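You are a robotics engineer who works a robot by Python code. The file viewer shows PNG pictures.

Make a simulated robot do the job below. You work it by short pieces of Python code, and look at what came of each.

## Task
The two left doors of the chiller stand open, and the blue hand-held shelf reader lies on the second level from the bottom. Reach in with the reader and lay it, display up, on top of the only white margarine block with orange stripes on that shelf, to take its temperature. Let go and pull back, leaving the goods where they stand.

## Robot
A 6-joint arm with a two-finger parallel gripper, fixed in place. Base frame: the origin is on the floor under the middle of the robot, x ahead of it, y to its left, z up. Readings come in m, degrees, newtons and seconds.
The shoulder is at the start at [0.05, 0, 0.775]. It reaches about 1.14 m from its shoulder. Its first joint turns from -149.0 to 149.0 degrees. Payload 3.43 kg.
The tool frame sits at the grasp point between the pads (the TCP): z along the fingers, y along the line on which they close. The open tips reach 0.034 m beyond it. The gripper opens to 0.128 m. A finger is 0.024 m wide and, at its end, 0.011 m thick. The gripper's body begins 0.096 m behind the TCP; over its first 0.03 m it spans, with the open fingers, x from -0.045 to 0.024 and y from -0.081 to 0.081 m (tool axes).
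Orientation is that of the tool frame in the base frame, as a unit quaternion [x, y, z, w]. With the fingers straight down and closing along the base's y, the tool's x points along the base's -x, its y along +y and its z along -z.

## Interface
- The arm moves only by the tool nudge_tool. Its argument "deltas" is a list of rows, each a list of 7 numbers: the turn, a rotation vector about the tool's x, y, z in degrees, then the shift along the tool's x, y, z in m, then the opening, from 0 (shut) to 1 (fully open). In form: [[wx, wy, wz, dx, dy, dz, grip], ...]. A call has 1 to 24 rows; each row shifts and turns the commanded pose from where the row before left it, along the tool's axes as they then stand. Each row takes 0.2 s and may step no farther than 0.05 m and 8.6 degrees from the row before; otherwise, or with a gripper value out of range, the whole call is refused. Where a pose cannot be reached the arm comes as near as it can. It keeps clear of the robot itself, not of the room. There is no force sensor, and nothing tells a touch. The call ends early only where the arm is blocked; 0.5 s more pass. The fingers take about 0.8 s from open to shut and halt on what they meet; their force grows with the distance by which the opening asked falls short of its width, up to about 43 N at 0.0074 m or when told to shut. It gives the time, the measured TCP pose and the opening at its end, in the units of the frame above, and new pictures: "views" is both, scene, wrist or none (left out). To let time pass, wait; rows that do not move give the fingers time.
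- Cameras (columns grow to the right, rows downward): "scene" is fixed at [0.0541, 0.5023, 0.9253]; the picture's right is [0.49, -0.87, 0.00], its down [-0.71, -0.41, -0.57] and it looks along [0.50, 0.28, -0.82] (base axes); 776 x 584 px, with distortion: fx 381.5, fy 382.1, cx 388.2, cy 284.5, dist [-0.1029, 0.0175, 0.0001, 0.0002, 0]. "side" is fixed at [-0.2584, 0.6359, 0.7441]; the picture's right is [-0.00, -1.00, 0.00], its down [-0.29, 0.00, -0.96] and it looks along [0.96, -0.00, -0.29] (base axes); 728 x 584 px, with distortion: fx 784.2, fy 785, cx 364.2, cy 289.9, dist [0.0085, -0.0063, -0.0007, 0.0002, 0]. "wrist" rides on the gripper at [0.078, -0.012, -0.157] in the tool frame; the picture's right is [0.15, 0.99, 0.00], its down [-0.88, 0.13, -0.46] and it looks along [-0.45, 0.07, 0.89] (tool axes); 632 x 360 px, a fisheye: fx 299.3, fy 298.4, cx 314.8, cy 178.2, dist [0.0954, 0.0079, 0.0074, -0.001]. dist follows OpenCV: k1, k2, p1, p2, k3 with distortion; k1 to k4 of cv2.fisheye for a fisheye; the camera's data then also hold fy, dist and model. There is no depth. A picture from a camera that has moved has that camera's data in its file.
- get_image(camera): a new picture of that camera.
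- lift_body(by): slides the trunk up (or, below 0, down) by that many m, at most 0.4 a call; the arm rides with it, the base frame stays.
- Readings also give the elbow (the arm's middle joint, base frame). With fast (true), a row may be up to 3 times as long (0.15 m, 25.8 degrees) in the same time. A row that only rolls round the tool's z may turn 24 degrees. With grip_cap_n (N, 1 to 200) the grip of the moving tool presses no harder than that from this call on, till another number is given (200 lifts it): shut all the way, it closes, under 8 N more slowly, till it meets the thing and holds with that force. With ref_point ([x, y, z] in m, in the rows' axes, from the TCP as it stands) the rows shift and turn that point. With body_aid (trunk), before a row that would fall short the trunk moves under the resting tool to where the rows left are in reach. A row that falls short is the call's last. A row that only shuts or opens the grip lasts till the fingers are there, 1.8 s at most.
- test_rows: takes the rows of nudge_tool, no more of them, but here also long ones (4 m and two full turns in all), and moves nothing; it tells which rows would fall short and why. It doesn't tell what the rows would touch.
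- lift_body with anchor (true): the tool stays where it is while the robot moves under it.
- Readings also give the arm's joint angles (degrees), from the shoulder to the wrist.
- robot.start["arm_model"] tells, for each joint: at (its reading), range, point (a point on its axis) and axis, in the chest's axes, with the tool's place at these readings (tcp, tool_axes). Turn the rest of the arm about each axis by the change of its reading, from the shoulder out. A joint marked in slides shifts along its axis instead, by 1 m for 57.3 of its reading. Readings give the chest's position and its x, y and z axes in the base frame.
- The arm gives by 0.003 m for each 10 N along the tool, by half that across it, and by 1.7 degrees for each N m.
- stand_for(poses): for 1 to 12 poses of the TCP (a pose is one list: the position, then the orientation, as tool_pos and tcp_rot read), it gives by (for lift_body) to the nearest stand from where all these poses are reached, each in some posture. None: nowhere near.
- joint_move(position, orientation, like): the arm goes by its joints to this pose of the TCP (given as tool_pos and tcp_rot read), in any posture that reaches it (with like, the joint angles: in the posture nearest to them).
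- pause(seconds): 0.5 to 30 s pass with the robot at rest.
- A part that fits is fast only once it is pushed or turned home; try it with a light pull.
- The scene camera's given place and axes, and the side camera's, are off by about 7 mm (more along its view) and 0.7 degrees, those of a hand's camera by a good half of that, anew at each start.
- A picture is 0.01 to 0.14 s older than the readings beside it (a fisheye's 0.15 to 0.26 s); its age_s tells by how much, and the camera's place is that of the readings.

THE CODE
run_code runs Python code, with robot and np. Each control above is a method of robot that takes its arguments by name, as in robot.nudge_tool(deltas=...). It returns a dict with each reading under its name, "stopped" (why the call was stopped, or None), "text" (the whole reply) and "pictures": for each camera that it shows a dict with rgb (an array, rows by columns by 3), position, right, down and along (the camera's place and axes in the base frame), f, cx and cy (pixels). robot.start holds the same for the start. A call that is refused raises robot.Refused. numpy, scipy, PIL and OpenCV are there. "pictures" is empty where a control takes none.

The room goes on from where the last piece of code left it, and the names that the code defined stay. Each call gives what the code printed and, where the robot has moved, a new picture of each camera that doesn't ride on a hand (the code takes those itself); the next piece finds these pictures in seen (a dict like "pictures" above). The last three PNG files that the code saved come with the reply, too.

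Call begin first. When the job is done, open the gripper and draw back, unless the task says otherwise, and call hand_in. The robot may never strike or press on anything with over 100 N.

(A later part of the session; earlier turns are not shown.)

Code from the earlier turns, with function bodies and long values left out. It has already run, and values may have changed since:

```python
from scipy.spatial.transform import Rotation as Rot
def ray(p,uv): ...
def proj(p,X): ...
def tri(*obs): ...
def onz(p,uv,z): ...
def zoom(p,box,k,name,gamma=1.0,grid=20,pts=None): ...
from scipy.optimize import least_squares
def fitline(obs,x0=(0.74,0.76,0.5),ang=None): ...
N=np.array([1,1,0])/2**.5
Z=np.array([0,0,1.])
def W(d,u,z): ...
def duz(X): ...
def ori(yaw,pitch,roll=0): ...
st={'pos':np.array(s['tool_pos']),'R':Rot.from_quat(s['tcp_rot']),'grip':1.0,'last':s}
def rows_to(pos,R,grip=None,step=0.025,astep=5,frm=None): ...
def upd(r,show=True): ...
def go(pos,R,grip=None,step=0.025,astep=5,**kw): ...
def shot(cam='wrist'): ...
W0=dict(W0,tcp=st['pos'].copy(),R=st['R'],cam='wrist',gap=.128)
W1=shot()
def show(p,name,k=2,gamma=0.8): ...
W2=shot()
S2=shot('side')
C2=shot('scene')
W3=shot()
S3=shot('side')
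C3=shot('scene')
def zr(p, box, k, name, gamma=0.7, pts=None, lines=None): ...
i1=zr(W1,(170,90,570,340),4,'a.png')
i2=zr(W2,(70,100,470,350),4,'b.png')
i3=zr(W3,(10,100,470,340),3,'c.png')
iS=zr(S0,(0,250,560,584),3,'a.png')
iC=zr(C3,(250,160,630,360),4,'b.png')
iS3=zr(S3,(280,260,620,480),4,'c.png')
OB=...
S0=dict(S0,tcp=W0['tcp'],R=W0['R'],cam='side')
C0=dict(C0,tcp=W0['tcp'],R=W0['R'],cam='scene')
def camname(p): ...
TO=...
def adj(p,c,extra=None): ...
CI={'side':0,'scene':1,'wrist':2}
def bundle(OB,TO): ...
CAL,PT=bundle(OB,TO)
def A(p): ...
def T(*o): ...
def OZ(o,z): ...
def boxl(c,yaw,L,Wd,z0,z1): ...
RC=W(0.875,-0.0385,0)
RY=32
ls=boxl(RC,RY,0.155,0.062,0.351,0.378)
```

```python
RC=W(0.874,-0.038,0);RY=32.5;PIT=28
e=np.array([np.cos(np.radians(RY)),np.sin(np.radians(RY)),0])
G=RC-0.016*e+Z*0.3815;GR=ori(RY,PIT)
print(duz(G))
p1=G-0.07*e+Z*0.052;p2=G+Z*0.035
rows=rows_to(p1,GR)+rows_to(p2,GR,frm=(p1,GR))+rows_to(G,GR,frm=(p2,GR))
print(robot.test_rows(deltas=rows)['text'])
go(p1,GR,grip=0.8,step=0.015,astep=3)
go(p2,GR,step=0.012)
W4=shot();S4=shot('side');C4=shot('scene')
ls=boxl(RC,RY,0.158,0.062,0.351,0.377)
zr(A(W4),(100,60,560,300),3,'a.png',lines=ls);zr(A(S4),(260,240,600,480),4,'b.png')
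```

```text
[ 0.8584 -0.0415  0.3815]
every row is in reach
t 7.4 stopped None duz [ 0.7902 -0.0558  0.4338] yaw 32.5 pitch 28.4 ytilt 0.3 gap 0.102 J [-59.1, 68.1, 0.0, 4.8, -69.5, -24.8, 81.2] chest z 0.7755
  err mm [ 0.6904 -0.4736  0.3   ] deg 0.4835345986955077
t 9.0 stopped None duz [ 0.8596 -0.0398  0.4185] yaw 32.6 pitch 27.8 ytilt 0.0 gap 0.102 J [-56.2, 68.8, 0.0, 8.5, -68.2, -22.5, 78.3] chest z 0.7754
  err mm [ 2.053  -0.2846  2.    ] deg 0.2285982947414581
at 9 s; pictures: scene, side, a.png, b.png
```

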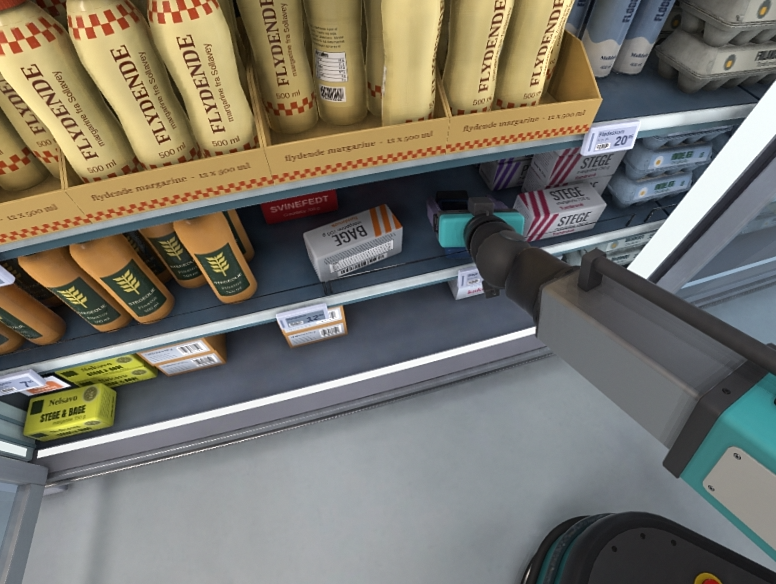

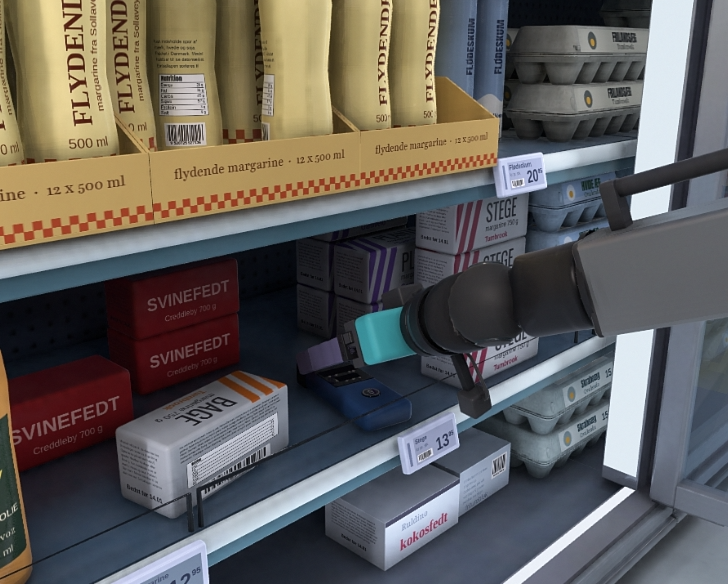

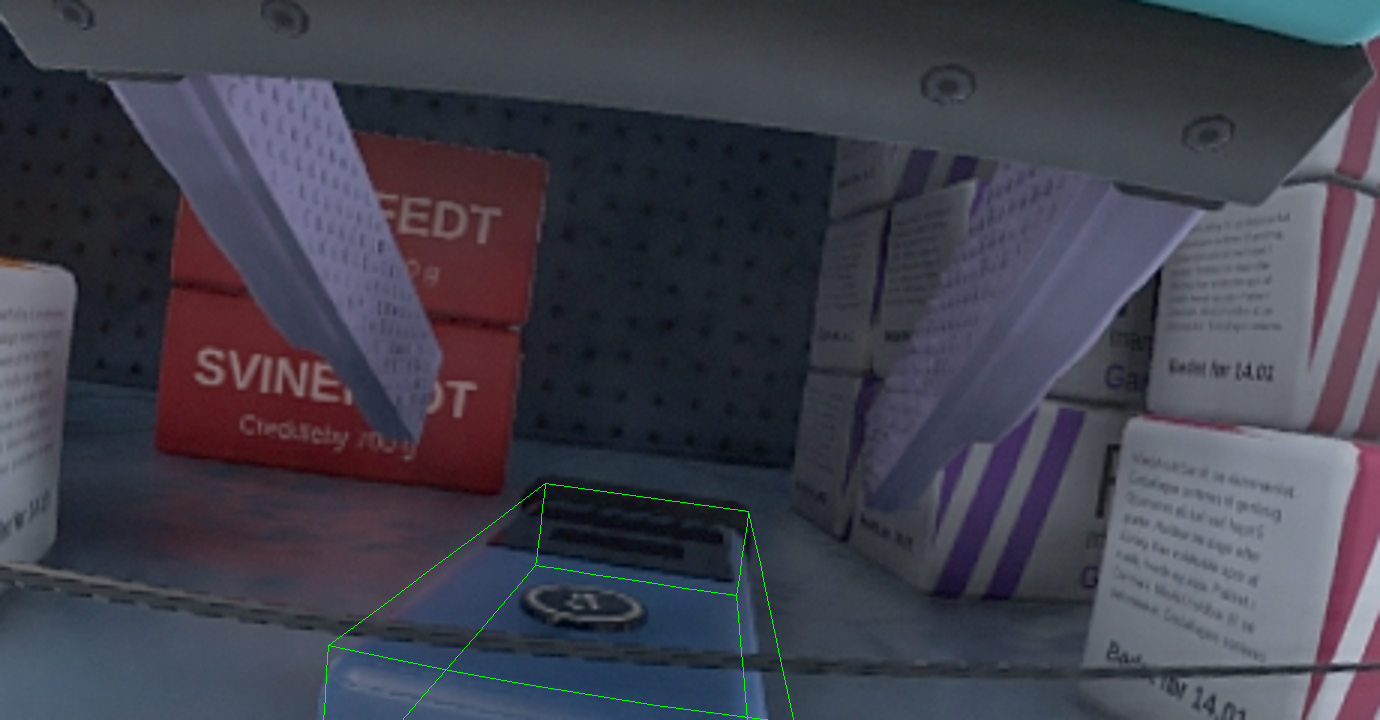

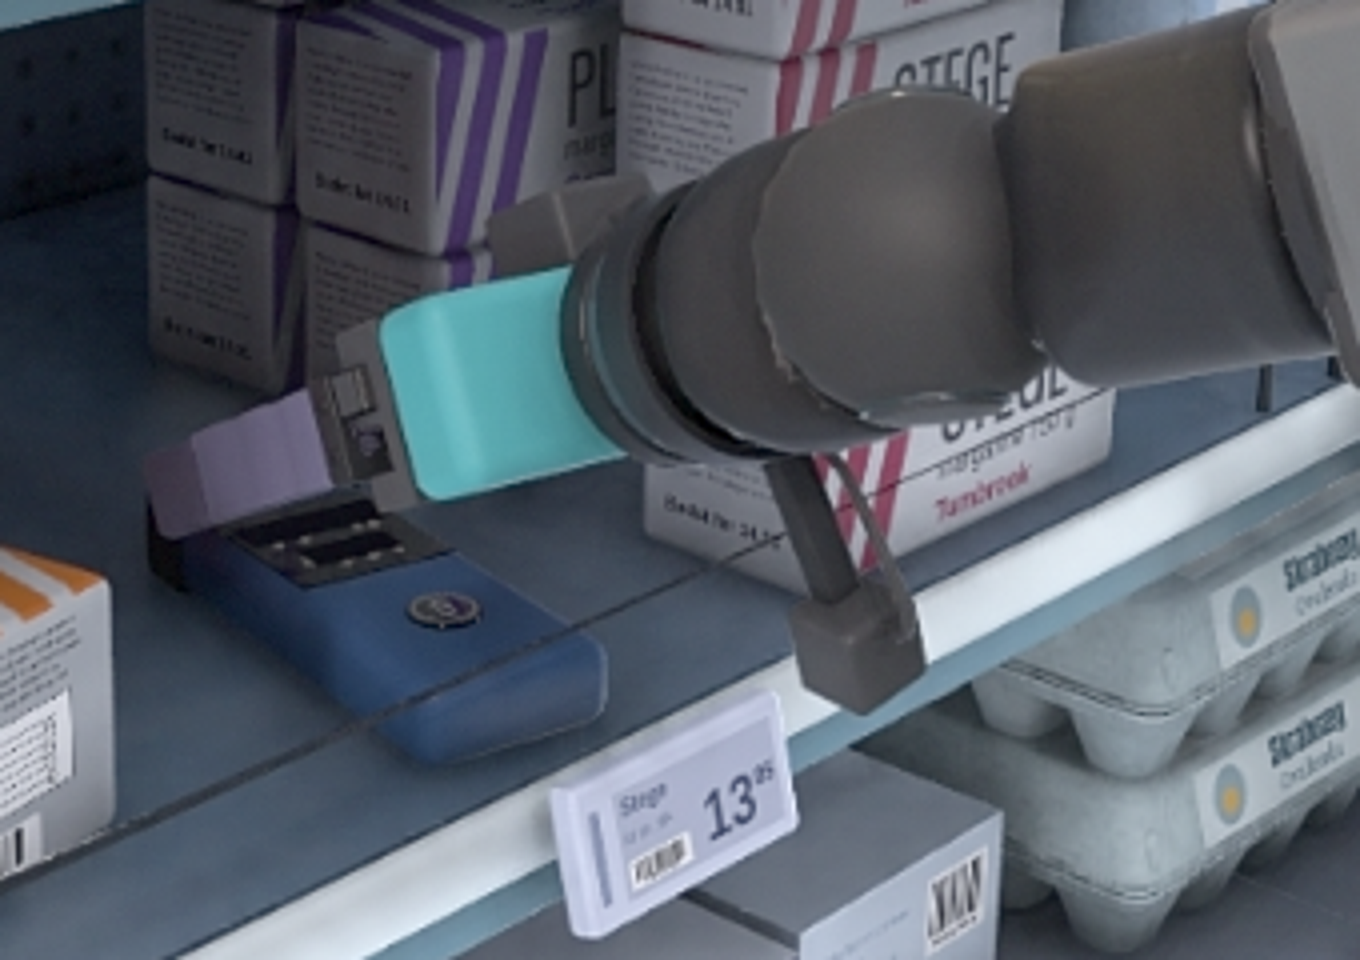

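```python
i4=zr(W4,(100,60,560,300),3,'a.png')
OB['button'].append(i4(584,605));OB['dNL'].append(i4(487,545));OB['dNR'].append(i4(733,583));OB['redBR'].append(i4(503,494));OB['redT'].append(i4(476,386))
go(G+Z*0.010,GR,step=0.007)
W5=shot();S5=shot('side')
def tips(p):
    g=p['gap']/2
    return [p['tcp']+p['R'].apply((a,b*c,.034)) for a in(-.012,.012) for b in (-1,1) for c in (g,g+.011)]
i5=zr(W5,(100,60,560,360),3,'a.png',pts=tips(W5));zr(A(S5),(260,280,520,470),5,'b.png',pts=tips(S5))
```

```text
t 10.3 stopped None duz [ 0.8584 -0.0412  0.3897] yaw 32.4 pitch 27.8 ytilt -0.4 gap 0.102 J [-56.5, 66.6, 0.0, 9.1, -73.6, -22.2, 83.8] chest z 0.7755
  err mm [ 0.253  -0.1846 -1.8   ] deg 0.4892569948676781
at 10 s; pictures: scene, side, a.png, b.png
```

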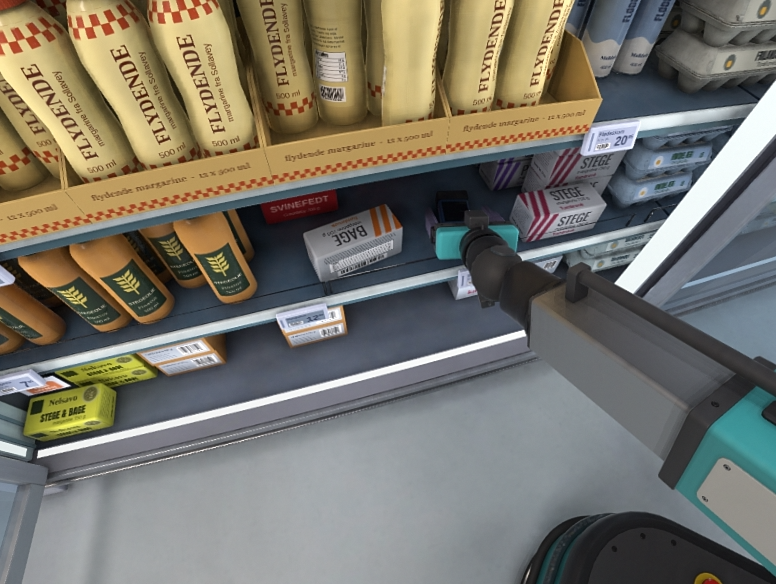

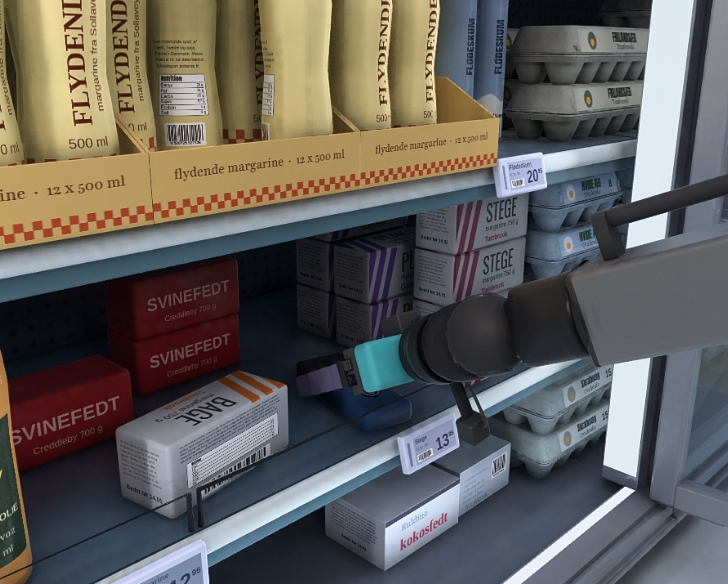

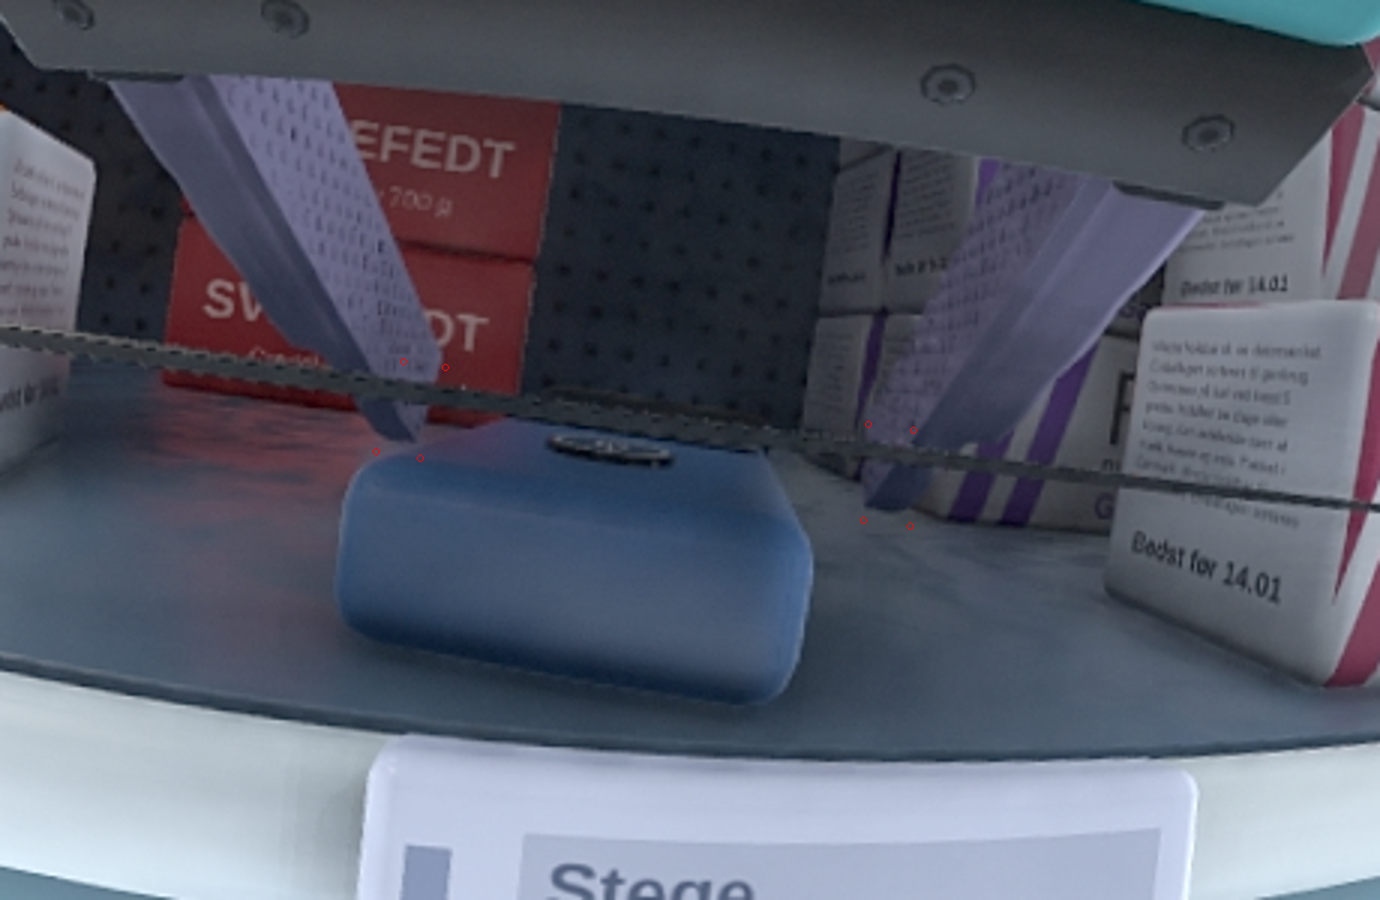

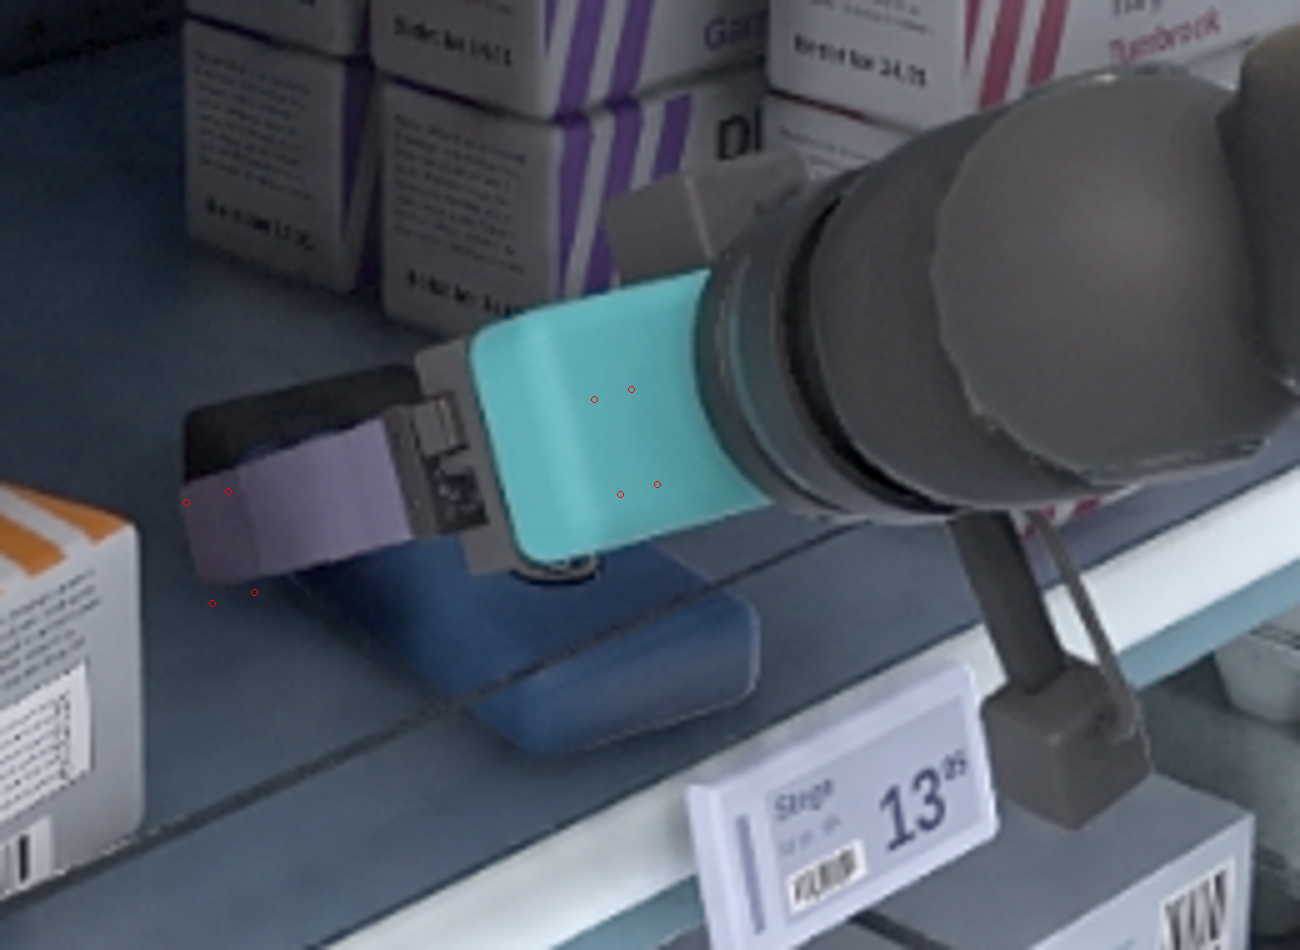

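```python
r=robot.pause(seconds=0.5);upd(r)
M0=np.array([W0['right'],W0['down'],W0['along']]).T
HR=W0['R'].as_matrix().T@M0;HP=W0['R'].inv().apply(W0['position']-W0['tcp'])
print(HP)
def tcp_of(p):
    M=np.array([p['right'],p['down'],p['along']]).T;R=Rot.from_matrix(M@HR.T);return p['position']-R.apply(HP),R
for p in (W1,W2,W3,W4,W5):
    t,R=tcp_of(p);print((t-p['tcp'])*1000,np.degrees((R.inv()*p['R']).magnitude()),duz(t));p['tcp'],p['R']=t,R
for p,q in((S2,W2),(S3,W3),(C2,W2),(C3,W3),(S4,W4),(S5,W5)): p['tcp'],p['R']=q['tcp'],q['R']
OB['button'].append(i5(611,447));OB['redT'].append(i5(488,318));OB['stegeB'].append(i5(1325,688))
iS5=zr(S5,(260,280,520,470),5,'b.png')
TO+= [((-.012,.062,.034),iS5(180,487)),((.012,.062,.034),iS5(205,587))]
CAL,PT=bundle(OB,TO)
for X,(p,uv) in TO: print(X,np.array(uv),proj(A(p),p['tcp']+p['R'].apply(X))[0])
```

```text
t 10.8 stopped None duz [ 0.8584 -0.0411  0.3896] yaw 32.4 pitch 27.8 ytilt -0.4 gap 0.102 J [-56.5, 66.6, 0.0, 9.1, -73.5, -22.2, 83.7] chest z 0.7754
[ 0.0771 -0.0112 -0.1573]
[-0.1383 -1.2618 -2.3284] 0.16667969812717387 [ 0.6792 -0.2484  0.5101]
[ 0.6063 -1.7902 -0.5722] 0.16595465659751527 [ 0.7145 -0.0685  0.4876]
[ 1.5192 -1.8569  0.1004] 0.1587908465482933 [ 0.7345 -0.075   0.4383]
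[ 1.2501 -0.2538 -1.655 ] 0.07099519526932825 [ 0.8603 -0.0387  0.4168]
[ 0.3051 -1.1683  0.602 ] 0.045624623627221896 [ 0.8578 -0.0401  0.3903]
rms 0.8318369397223839
[[ 4.1743  0.3545 -3.8694]
 [ 3.5905  2.3968  8.7195]
 [-0.9864 -1.1699 -0.5199]] [[-0.0015 -0.0288 -0.1005]
 [-0.151   0.135   0.3734]
 [ 0.1964 -0.0072 -0.0267]]
button [ 0.8295 -0.0483  0.3771] [0.0014 0.0009 0.0009]
dNL [ 0.8717 -0.0653  0.3753] [0.0015 0.0011 0.0009]
dNR [ 0.8583 -0.0155  0.3755] [0.0017 0.001  0.001 ]
dFL [ 0.9176 -0.053   0.3776] [0.0026 0.0019 0.0014]
dFR [ 0.9073 -0.0044  0.3769] [0.0028 0.0017 0.0015]
lTL [ 0.8083 -0.3033  0.3967] [0.0013 0.001  0.0011]
lTR [ 0.8331 -0.1818  0.3967] [0.0013 0.0009 0.001 ]
lBL [ 0.8085 -0.303   0.3724] [0.0013 0.0011 0.0012]
lBR [ 0.8317 -0.1816  0.3736] [0.0014 0.001  0.001 ]
stripe [ 0.8282 -0.2148  0.4202] [0.0015 0.0009 0.0011]
postR [ 0.7816 -0.3095  0.3489] [0.0013 0.001  0.0012]
postL [ 0.7822 -0.3193  0.3484] [0.0013 0.0011 0.0012]
postRtop [ 0.7825 -0.3089  0.3856] [0.0013 0.001  0.0011]
tagbc [ 0.7501 -0.046   0.3277] [0.0016 0.0009 0.0012]
kokL [ 0.835  -0.0169  0.1216] [0.0023 0.0013 0.0022]
kokR [0.8361 0.1321 0.1214] [0.0034 0.0014 0.0029]
yeast [ 0.8161 -0.2948  0.1199] [0.0018 0.0019 0.0032]
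redBR [ 1.0607 -0.0618  0.3516] [0.0022 0.0016 0.0014]
redT [ 1.056  -0.0779  0.3966] [0.002  0.0016 0.0012]
red1T [ 0.9823 -0.2737  0.3958] [0.0021 0.0016 0.0016]
stegeB [0.7963 0.0799 0.351 ] [0.0019 0.001  0.0012]
(-0.012, 0.064, 0.034) [400.75 183.25] [399.4083 182.532 ]
(0.012, 0.064, 0.034) [409.75 154.75] [408.3147 152.7153]
(-0.012, -0.064, 0.034) [224.75 158.75] [224.0802 159.0834]
(0.012, -0.064, 0.034) [224.5  128.25] [224.9027 126.9549]
(-0.012, 0.075, 0.034) [339.   390.75] [339.0885 389.7793]
(0.012, 0.075, 0.034) [349.   412.75] [347.8136 412.1587]
(0.012, 0.075, 0.034) [236.5 265.5] [236.5266 265.3247]
(0.012, -0.075, 0.034) [475.  265.5] [474.6841 265.4418]
(0.012, -0.064, 0.034) [457 266] [457.2325 265.4379]
(-0.012, 0.062, 0.034) [295.5 376.9] [296.3541 377.8666]
(0.012, 0.062, 0.034) [300.5 396.9] [301.489  398.1613]
at 11 s; pictures: scene, side, b.png
```

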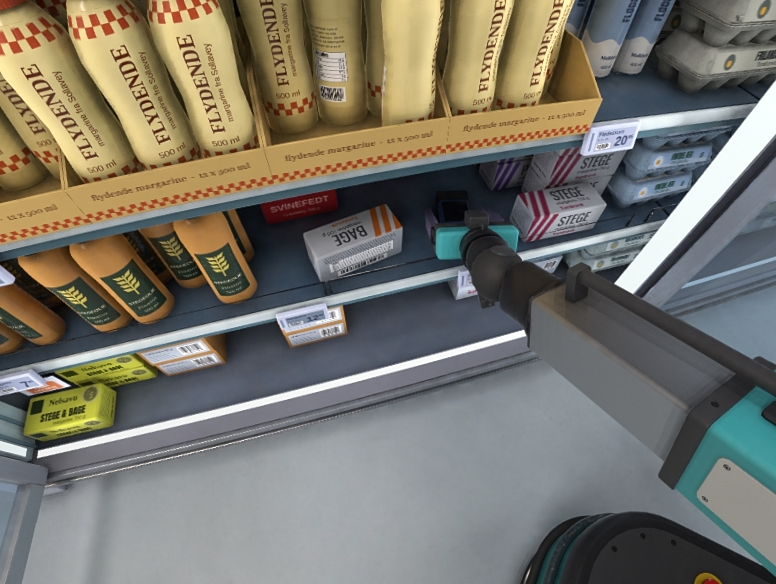

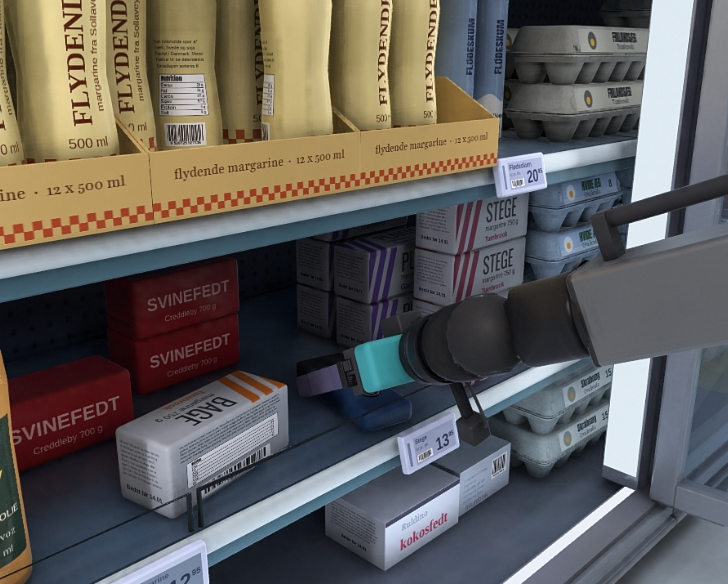

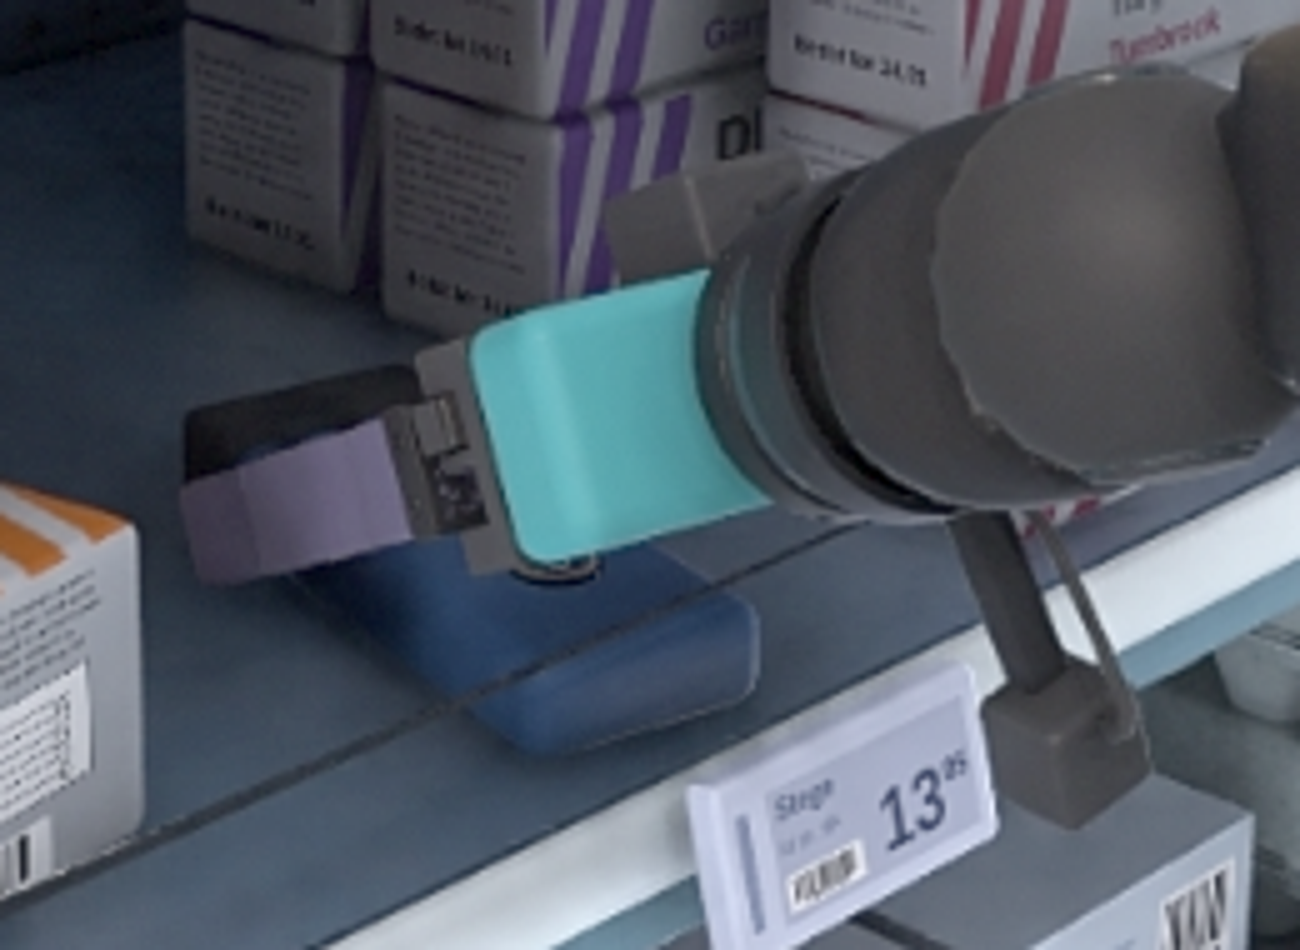

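```python
def rel(dv,grip=None,step=0.01,**kw): return go(st['pos']+np.array(dv),st['R'],grip=grip,step=step,**kw)
rel(-Z*0.011,step=0.004)
W6=shot();print(duz(tcp_of(W6)[0]))
r=robot.nudge_tool(deltas=[[0,0,0,0,0,0,0.6]]*2,grip_cap_n=28);upd(r)
r=robot.nudge_tool(deltas=[[0,0,0,0,0,0,0.0]]*4,grip_cap_n=28);st['grip']=0.0;upd(r)
upd(robot.pause(seconds=0.6))
W7=shot();S7=shot('side');print(duz(tcp_of(W7)[0]))
zr(W6,(100,60,560,360),3,'c.png');i7=zr(W7,(100,60,560,360),3,'a.png');zr(S7,(260,280,520,470),5,'b.png')
```

```text
t 11.7 stopped None duz [ 0.8585 -0.0412  0.3797] yaw 32.4 pitch 27.8 ytilt -0.4 gap 0.102 J [-56.6, 65.7, 0.0, 9.4, -75.5, -22.1, 85.8] chest z 0.7754
  err mm [0.  0.2 1.1] deg 0.0
[ 0.8572 -0.0421  0.3783]
t 13.8 stopped None duz [ 0.8584 -0.0414  0.3802] yaw 32.4 pitch 27.8 ytilt -0.4 gap 0.0807 J [-56.6, 65.8, 0.0, 9.4, -75.4, -22.1, 85.8] chest z 0.7754
t 16.0 stopped None duz [ 0.8584 -0.0416  0.38  ] yaw 32.4 pitch 27.9 ytilt -0.5 gap 0.0618 J [-56.6, 65.8, 0.0, 9.4, -75.2, -22.2, 85.6] chest z 0.7754
t 16.6 stopped None duz [ 0.8584 -0.0416  0.3801] yaw 32.4 pitch 27.9 ytilt -0.5 gap 0.0618 J [-56.6, 65.8, 0.0, 9.4, -75.2, -22.2, 85.6] chest z 0.7754
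[ 0.8573 -0.0425  0.3786]
at 17 s; pictures: scene, side, c.png, a.png, b.png
```

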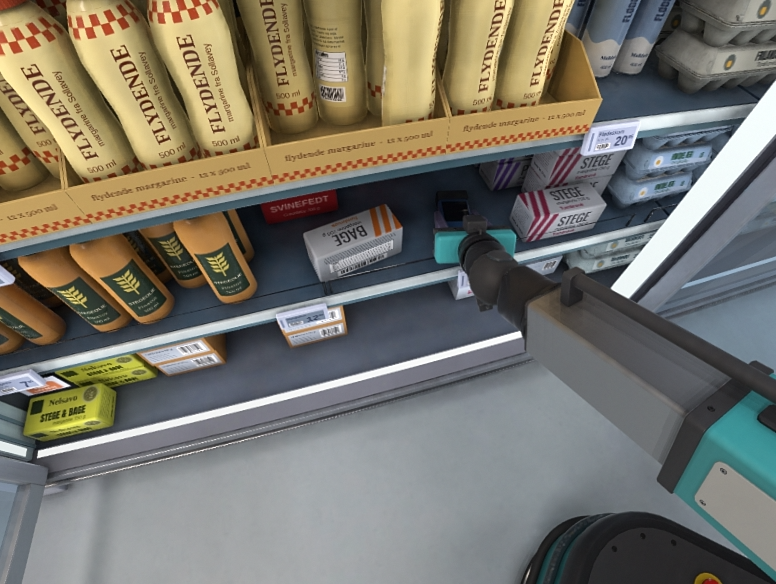

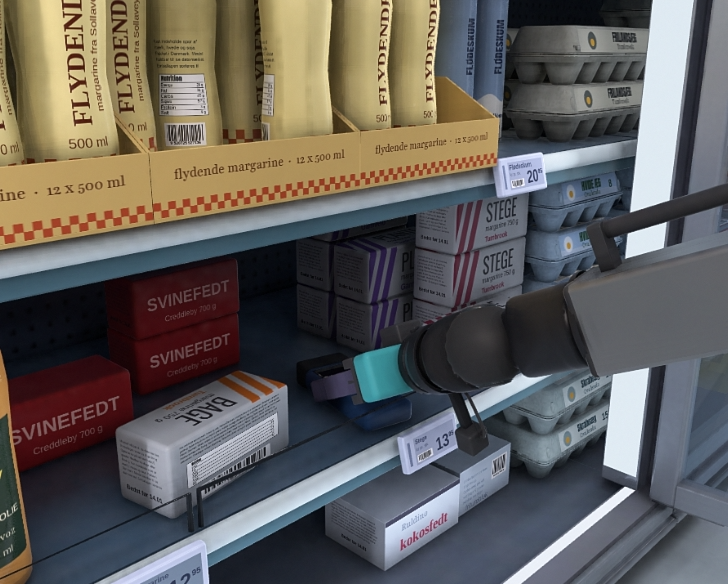

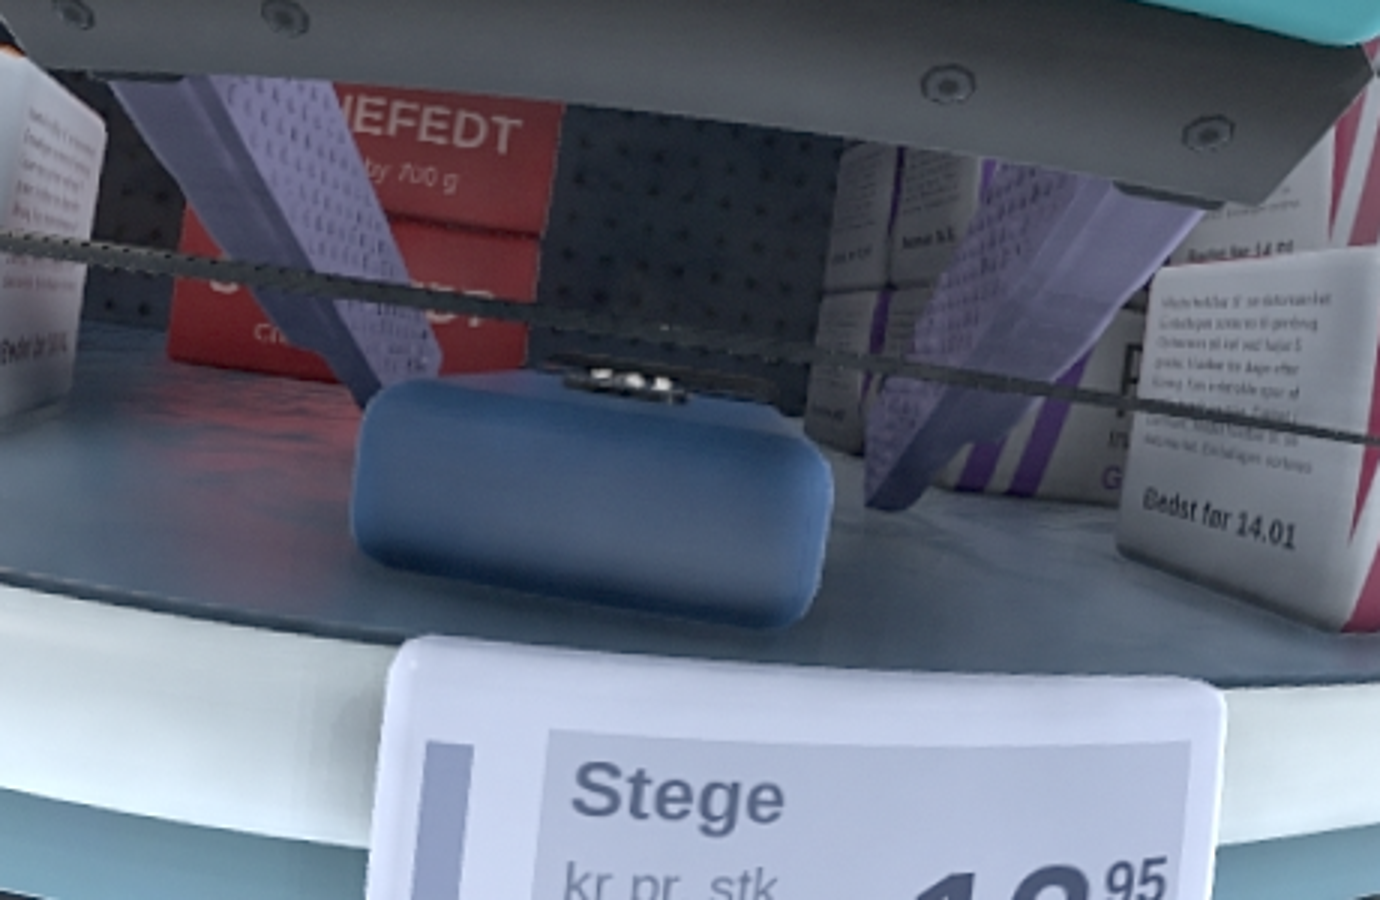

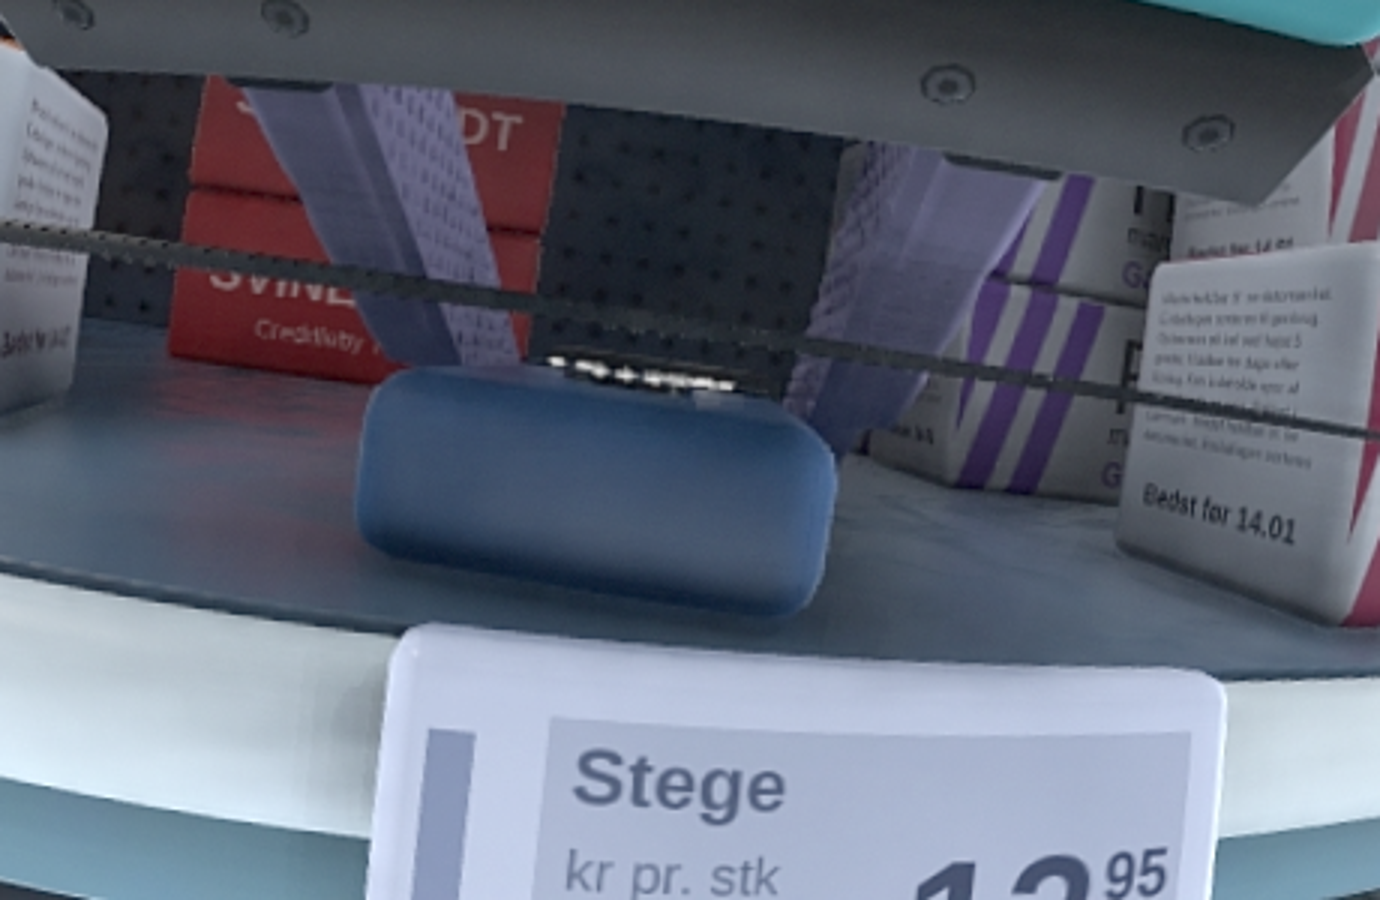

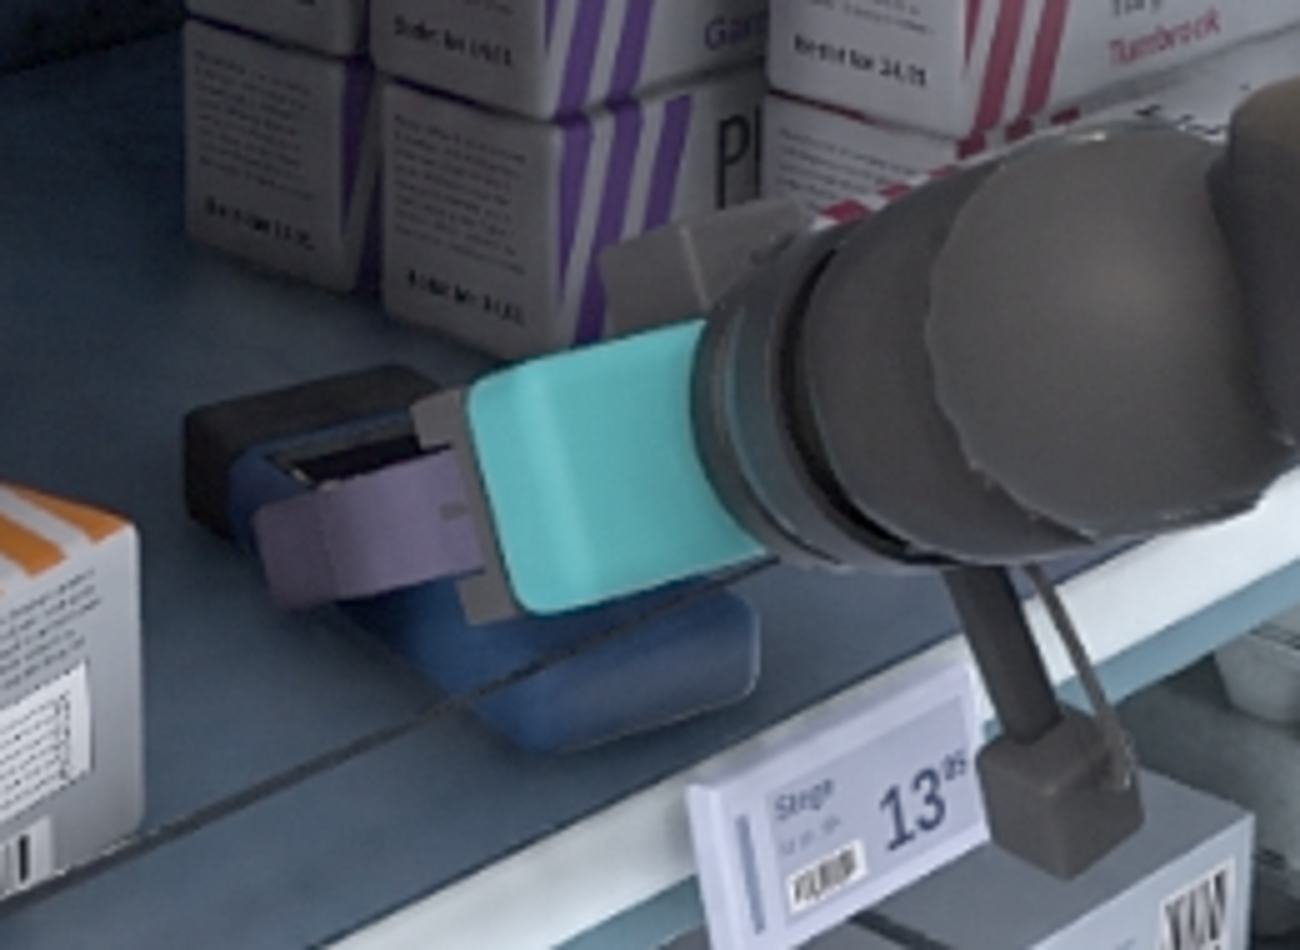

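```python
GP=st['pos'].copy();GRm=st['R']
rel(Z*0.015+N*0.005,step=0.004)
W8=shot();zr(W8,(100,60,560,360),3,'c.png')
rel(Z*0.04,step=0.007)
W9=shot();S9=shot('side');C9=shot('scene')
zr(W9,(100,60,560,360),3,'a.png');zr(S9,(260,230,520,450),5,'b.png')
```

```text
t 17.8 stopped None duz [ 0.8632 -0.0426  0.3966] yaw 32.5 pitch 27.8 ytilt -0.5 gap 0.0618 J [-56.5, 67.2, 0.0, 9.2, -71.9, -22.5, 81.9] chest z 0.7754
  err mm [-0.8355  0.5645  1.5   ] deg 0.17103959918418576
t 19.4 stopped None duz [ 0.861  -0.0409  0.4337] yaw 32.4 pitch 27.9 ytilt -0.4 gap 0.0618 J [-56.4, 70.3, 0.0, 8.3, -65.0, -23.5, 74.4] chest z 0.7754
  err mm [-0.4 -2.7 -2.9] deg 0.13822384555441838
at 19 s; pictures: scene, side, c.png, a.png, b.png
```

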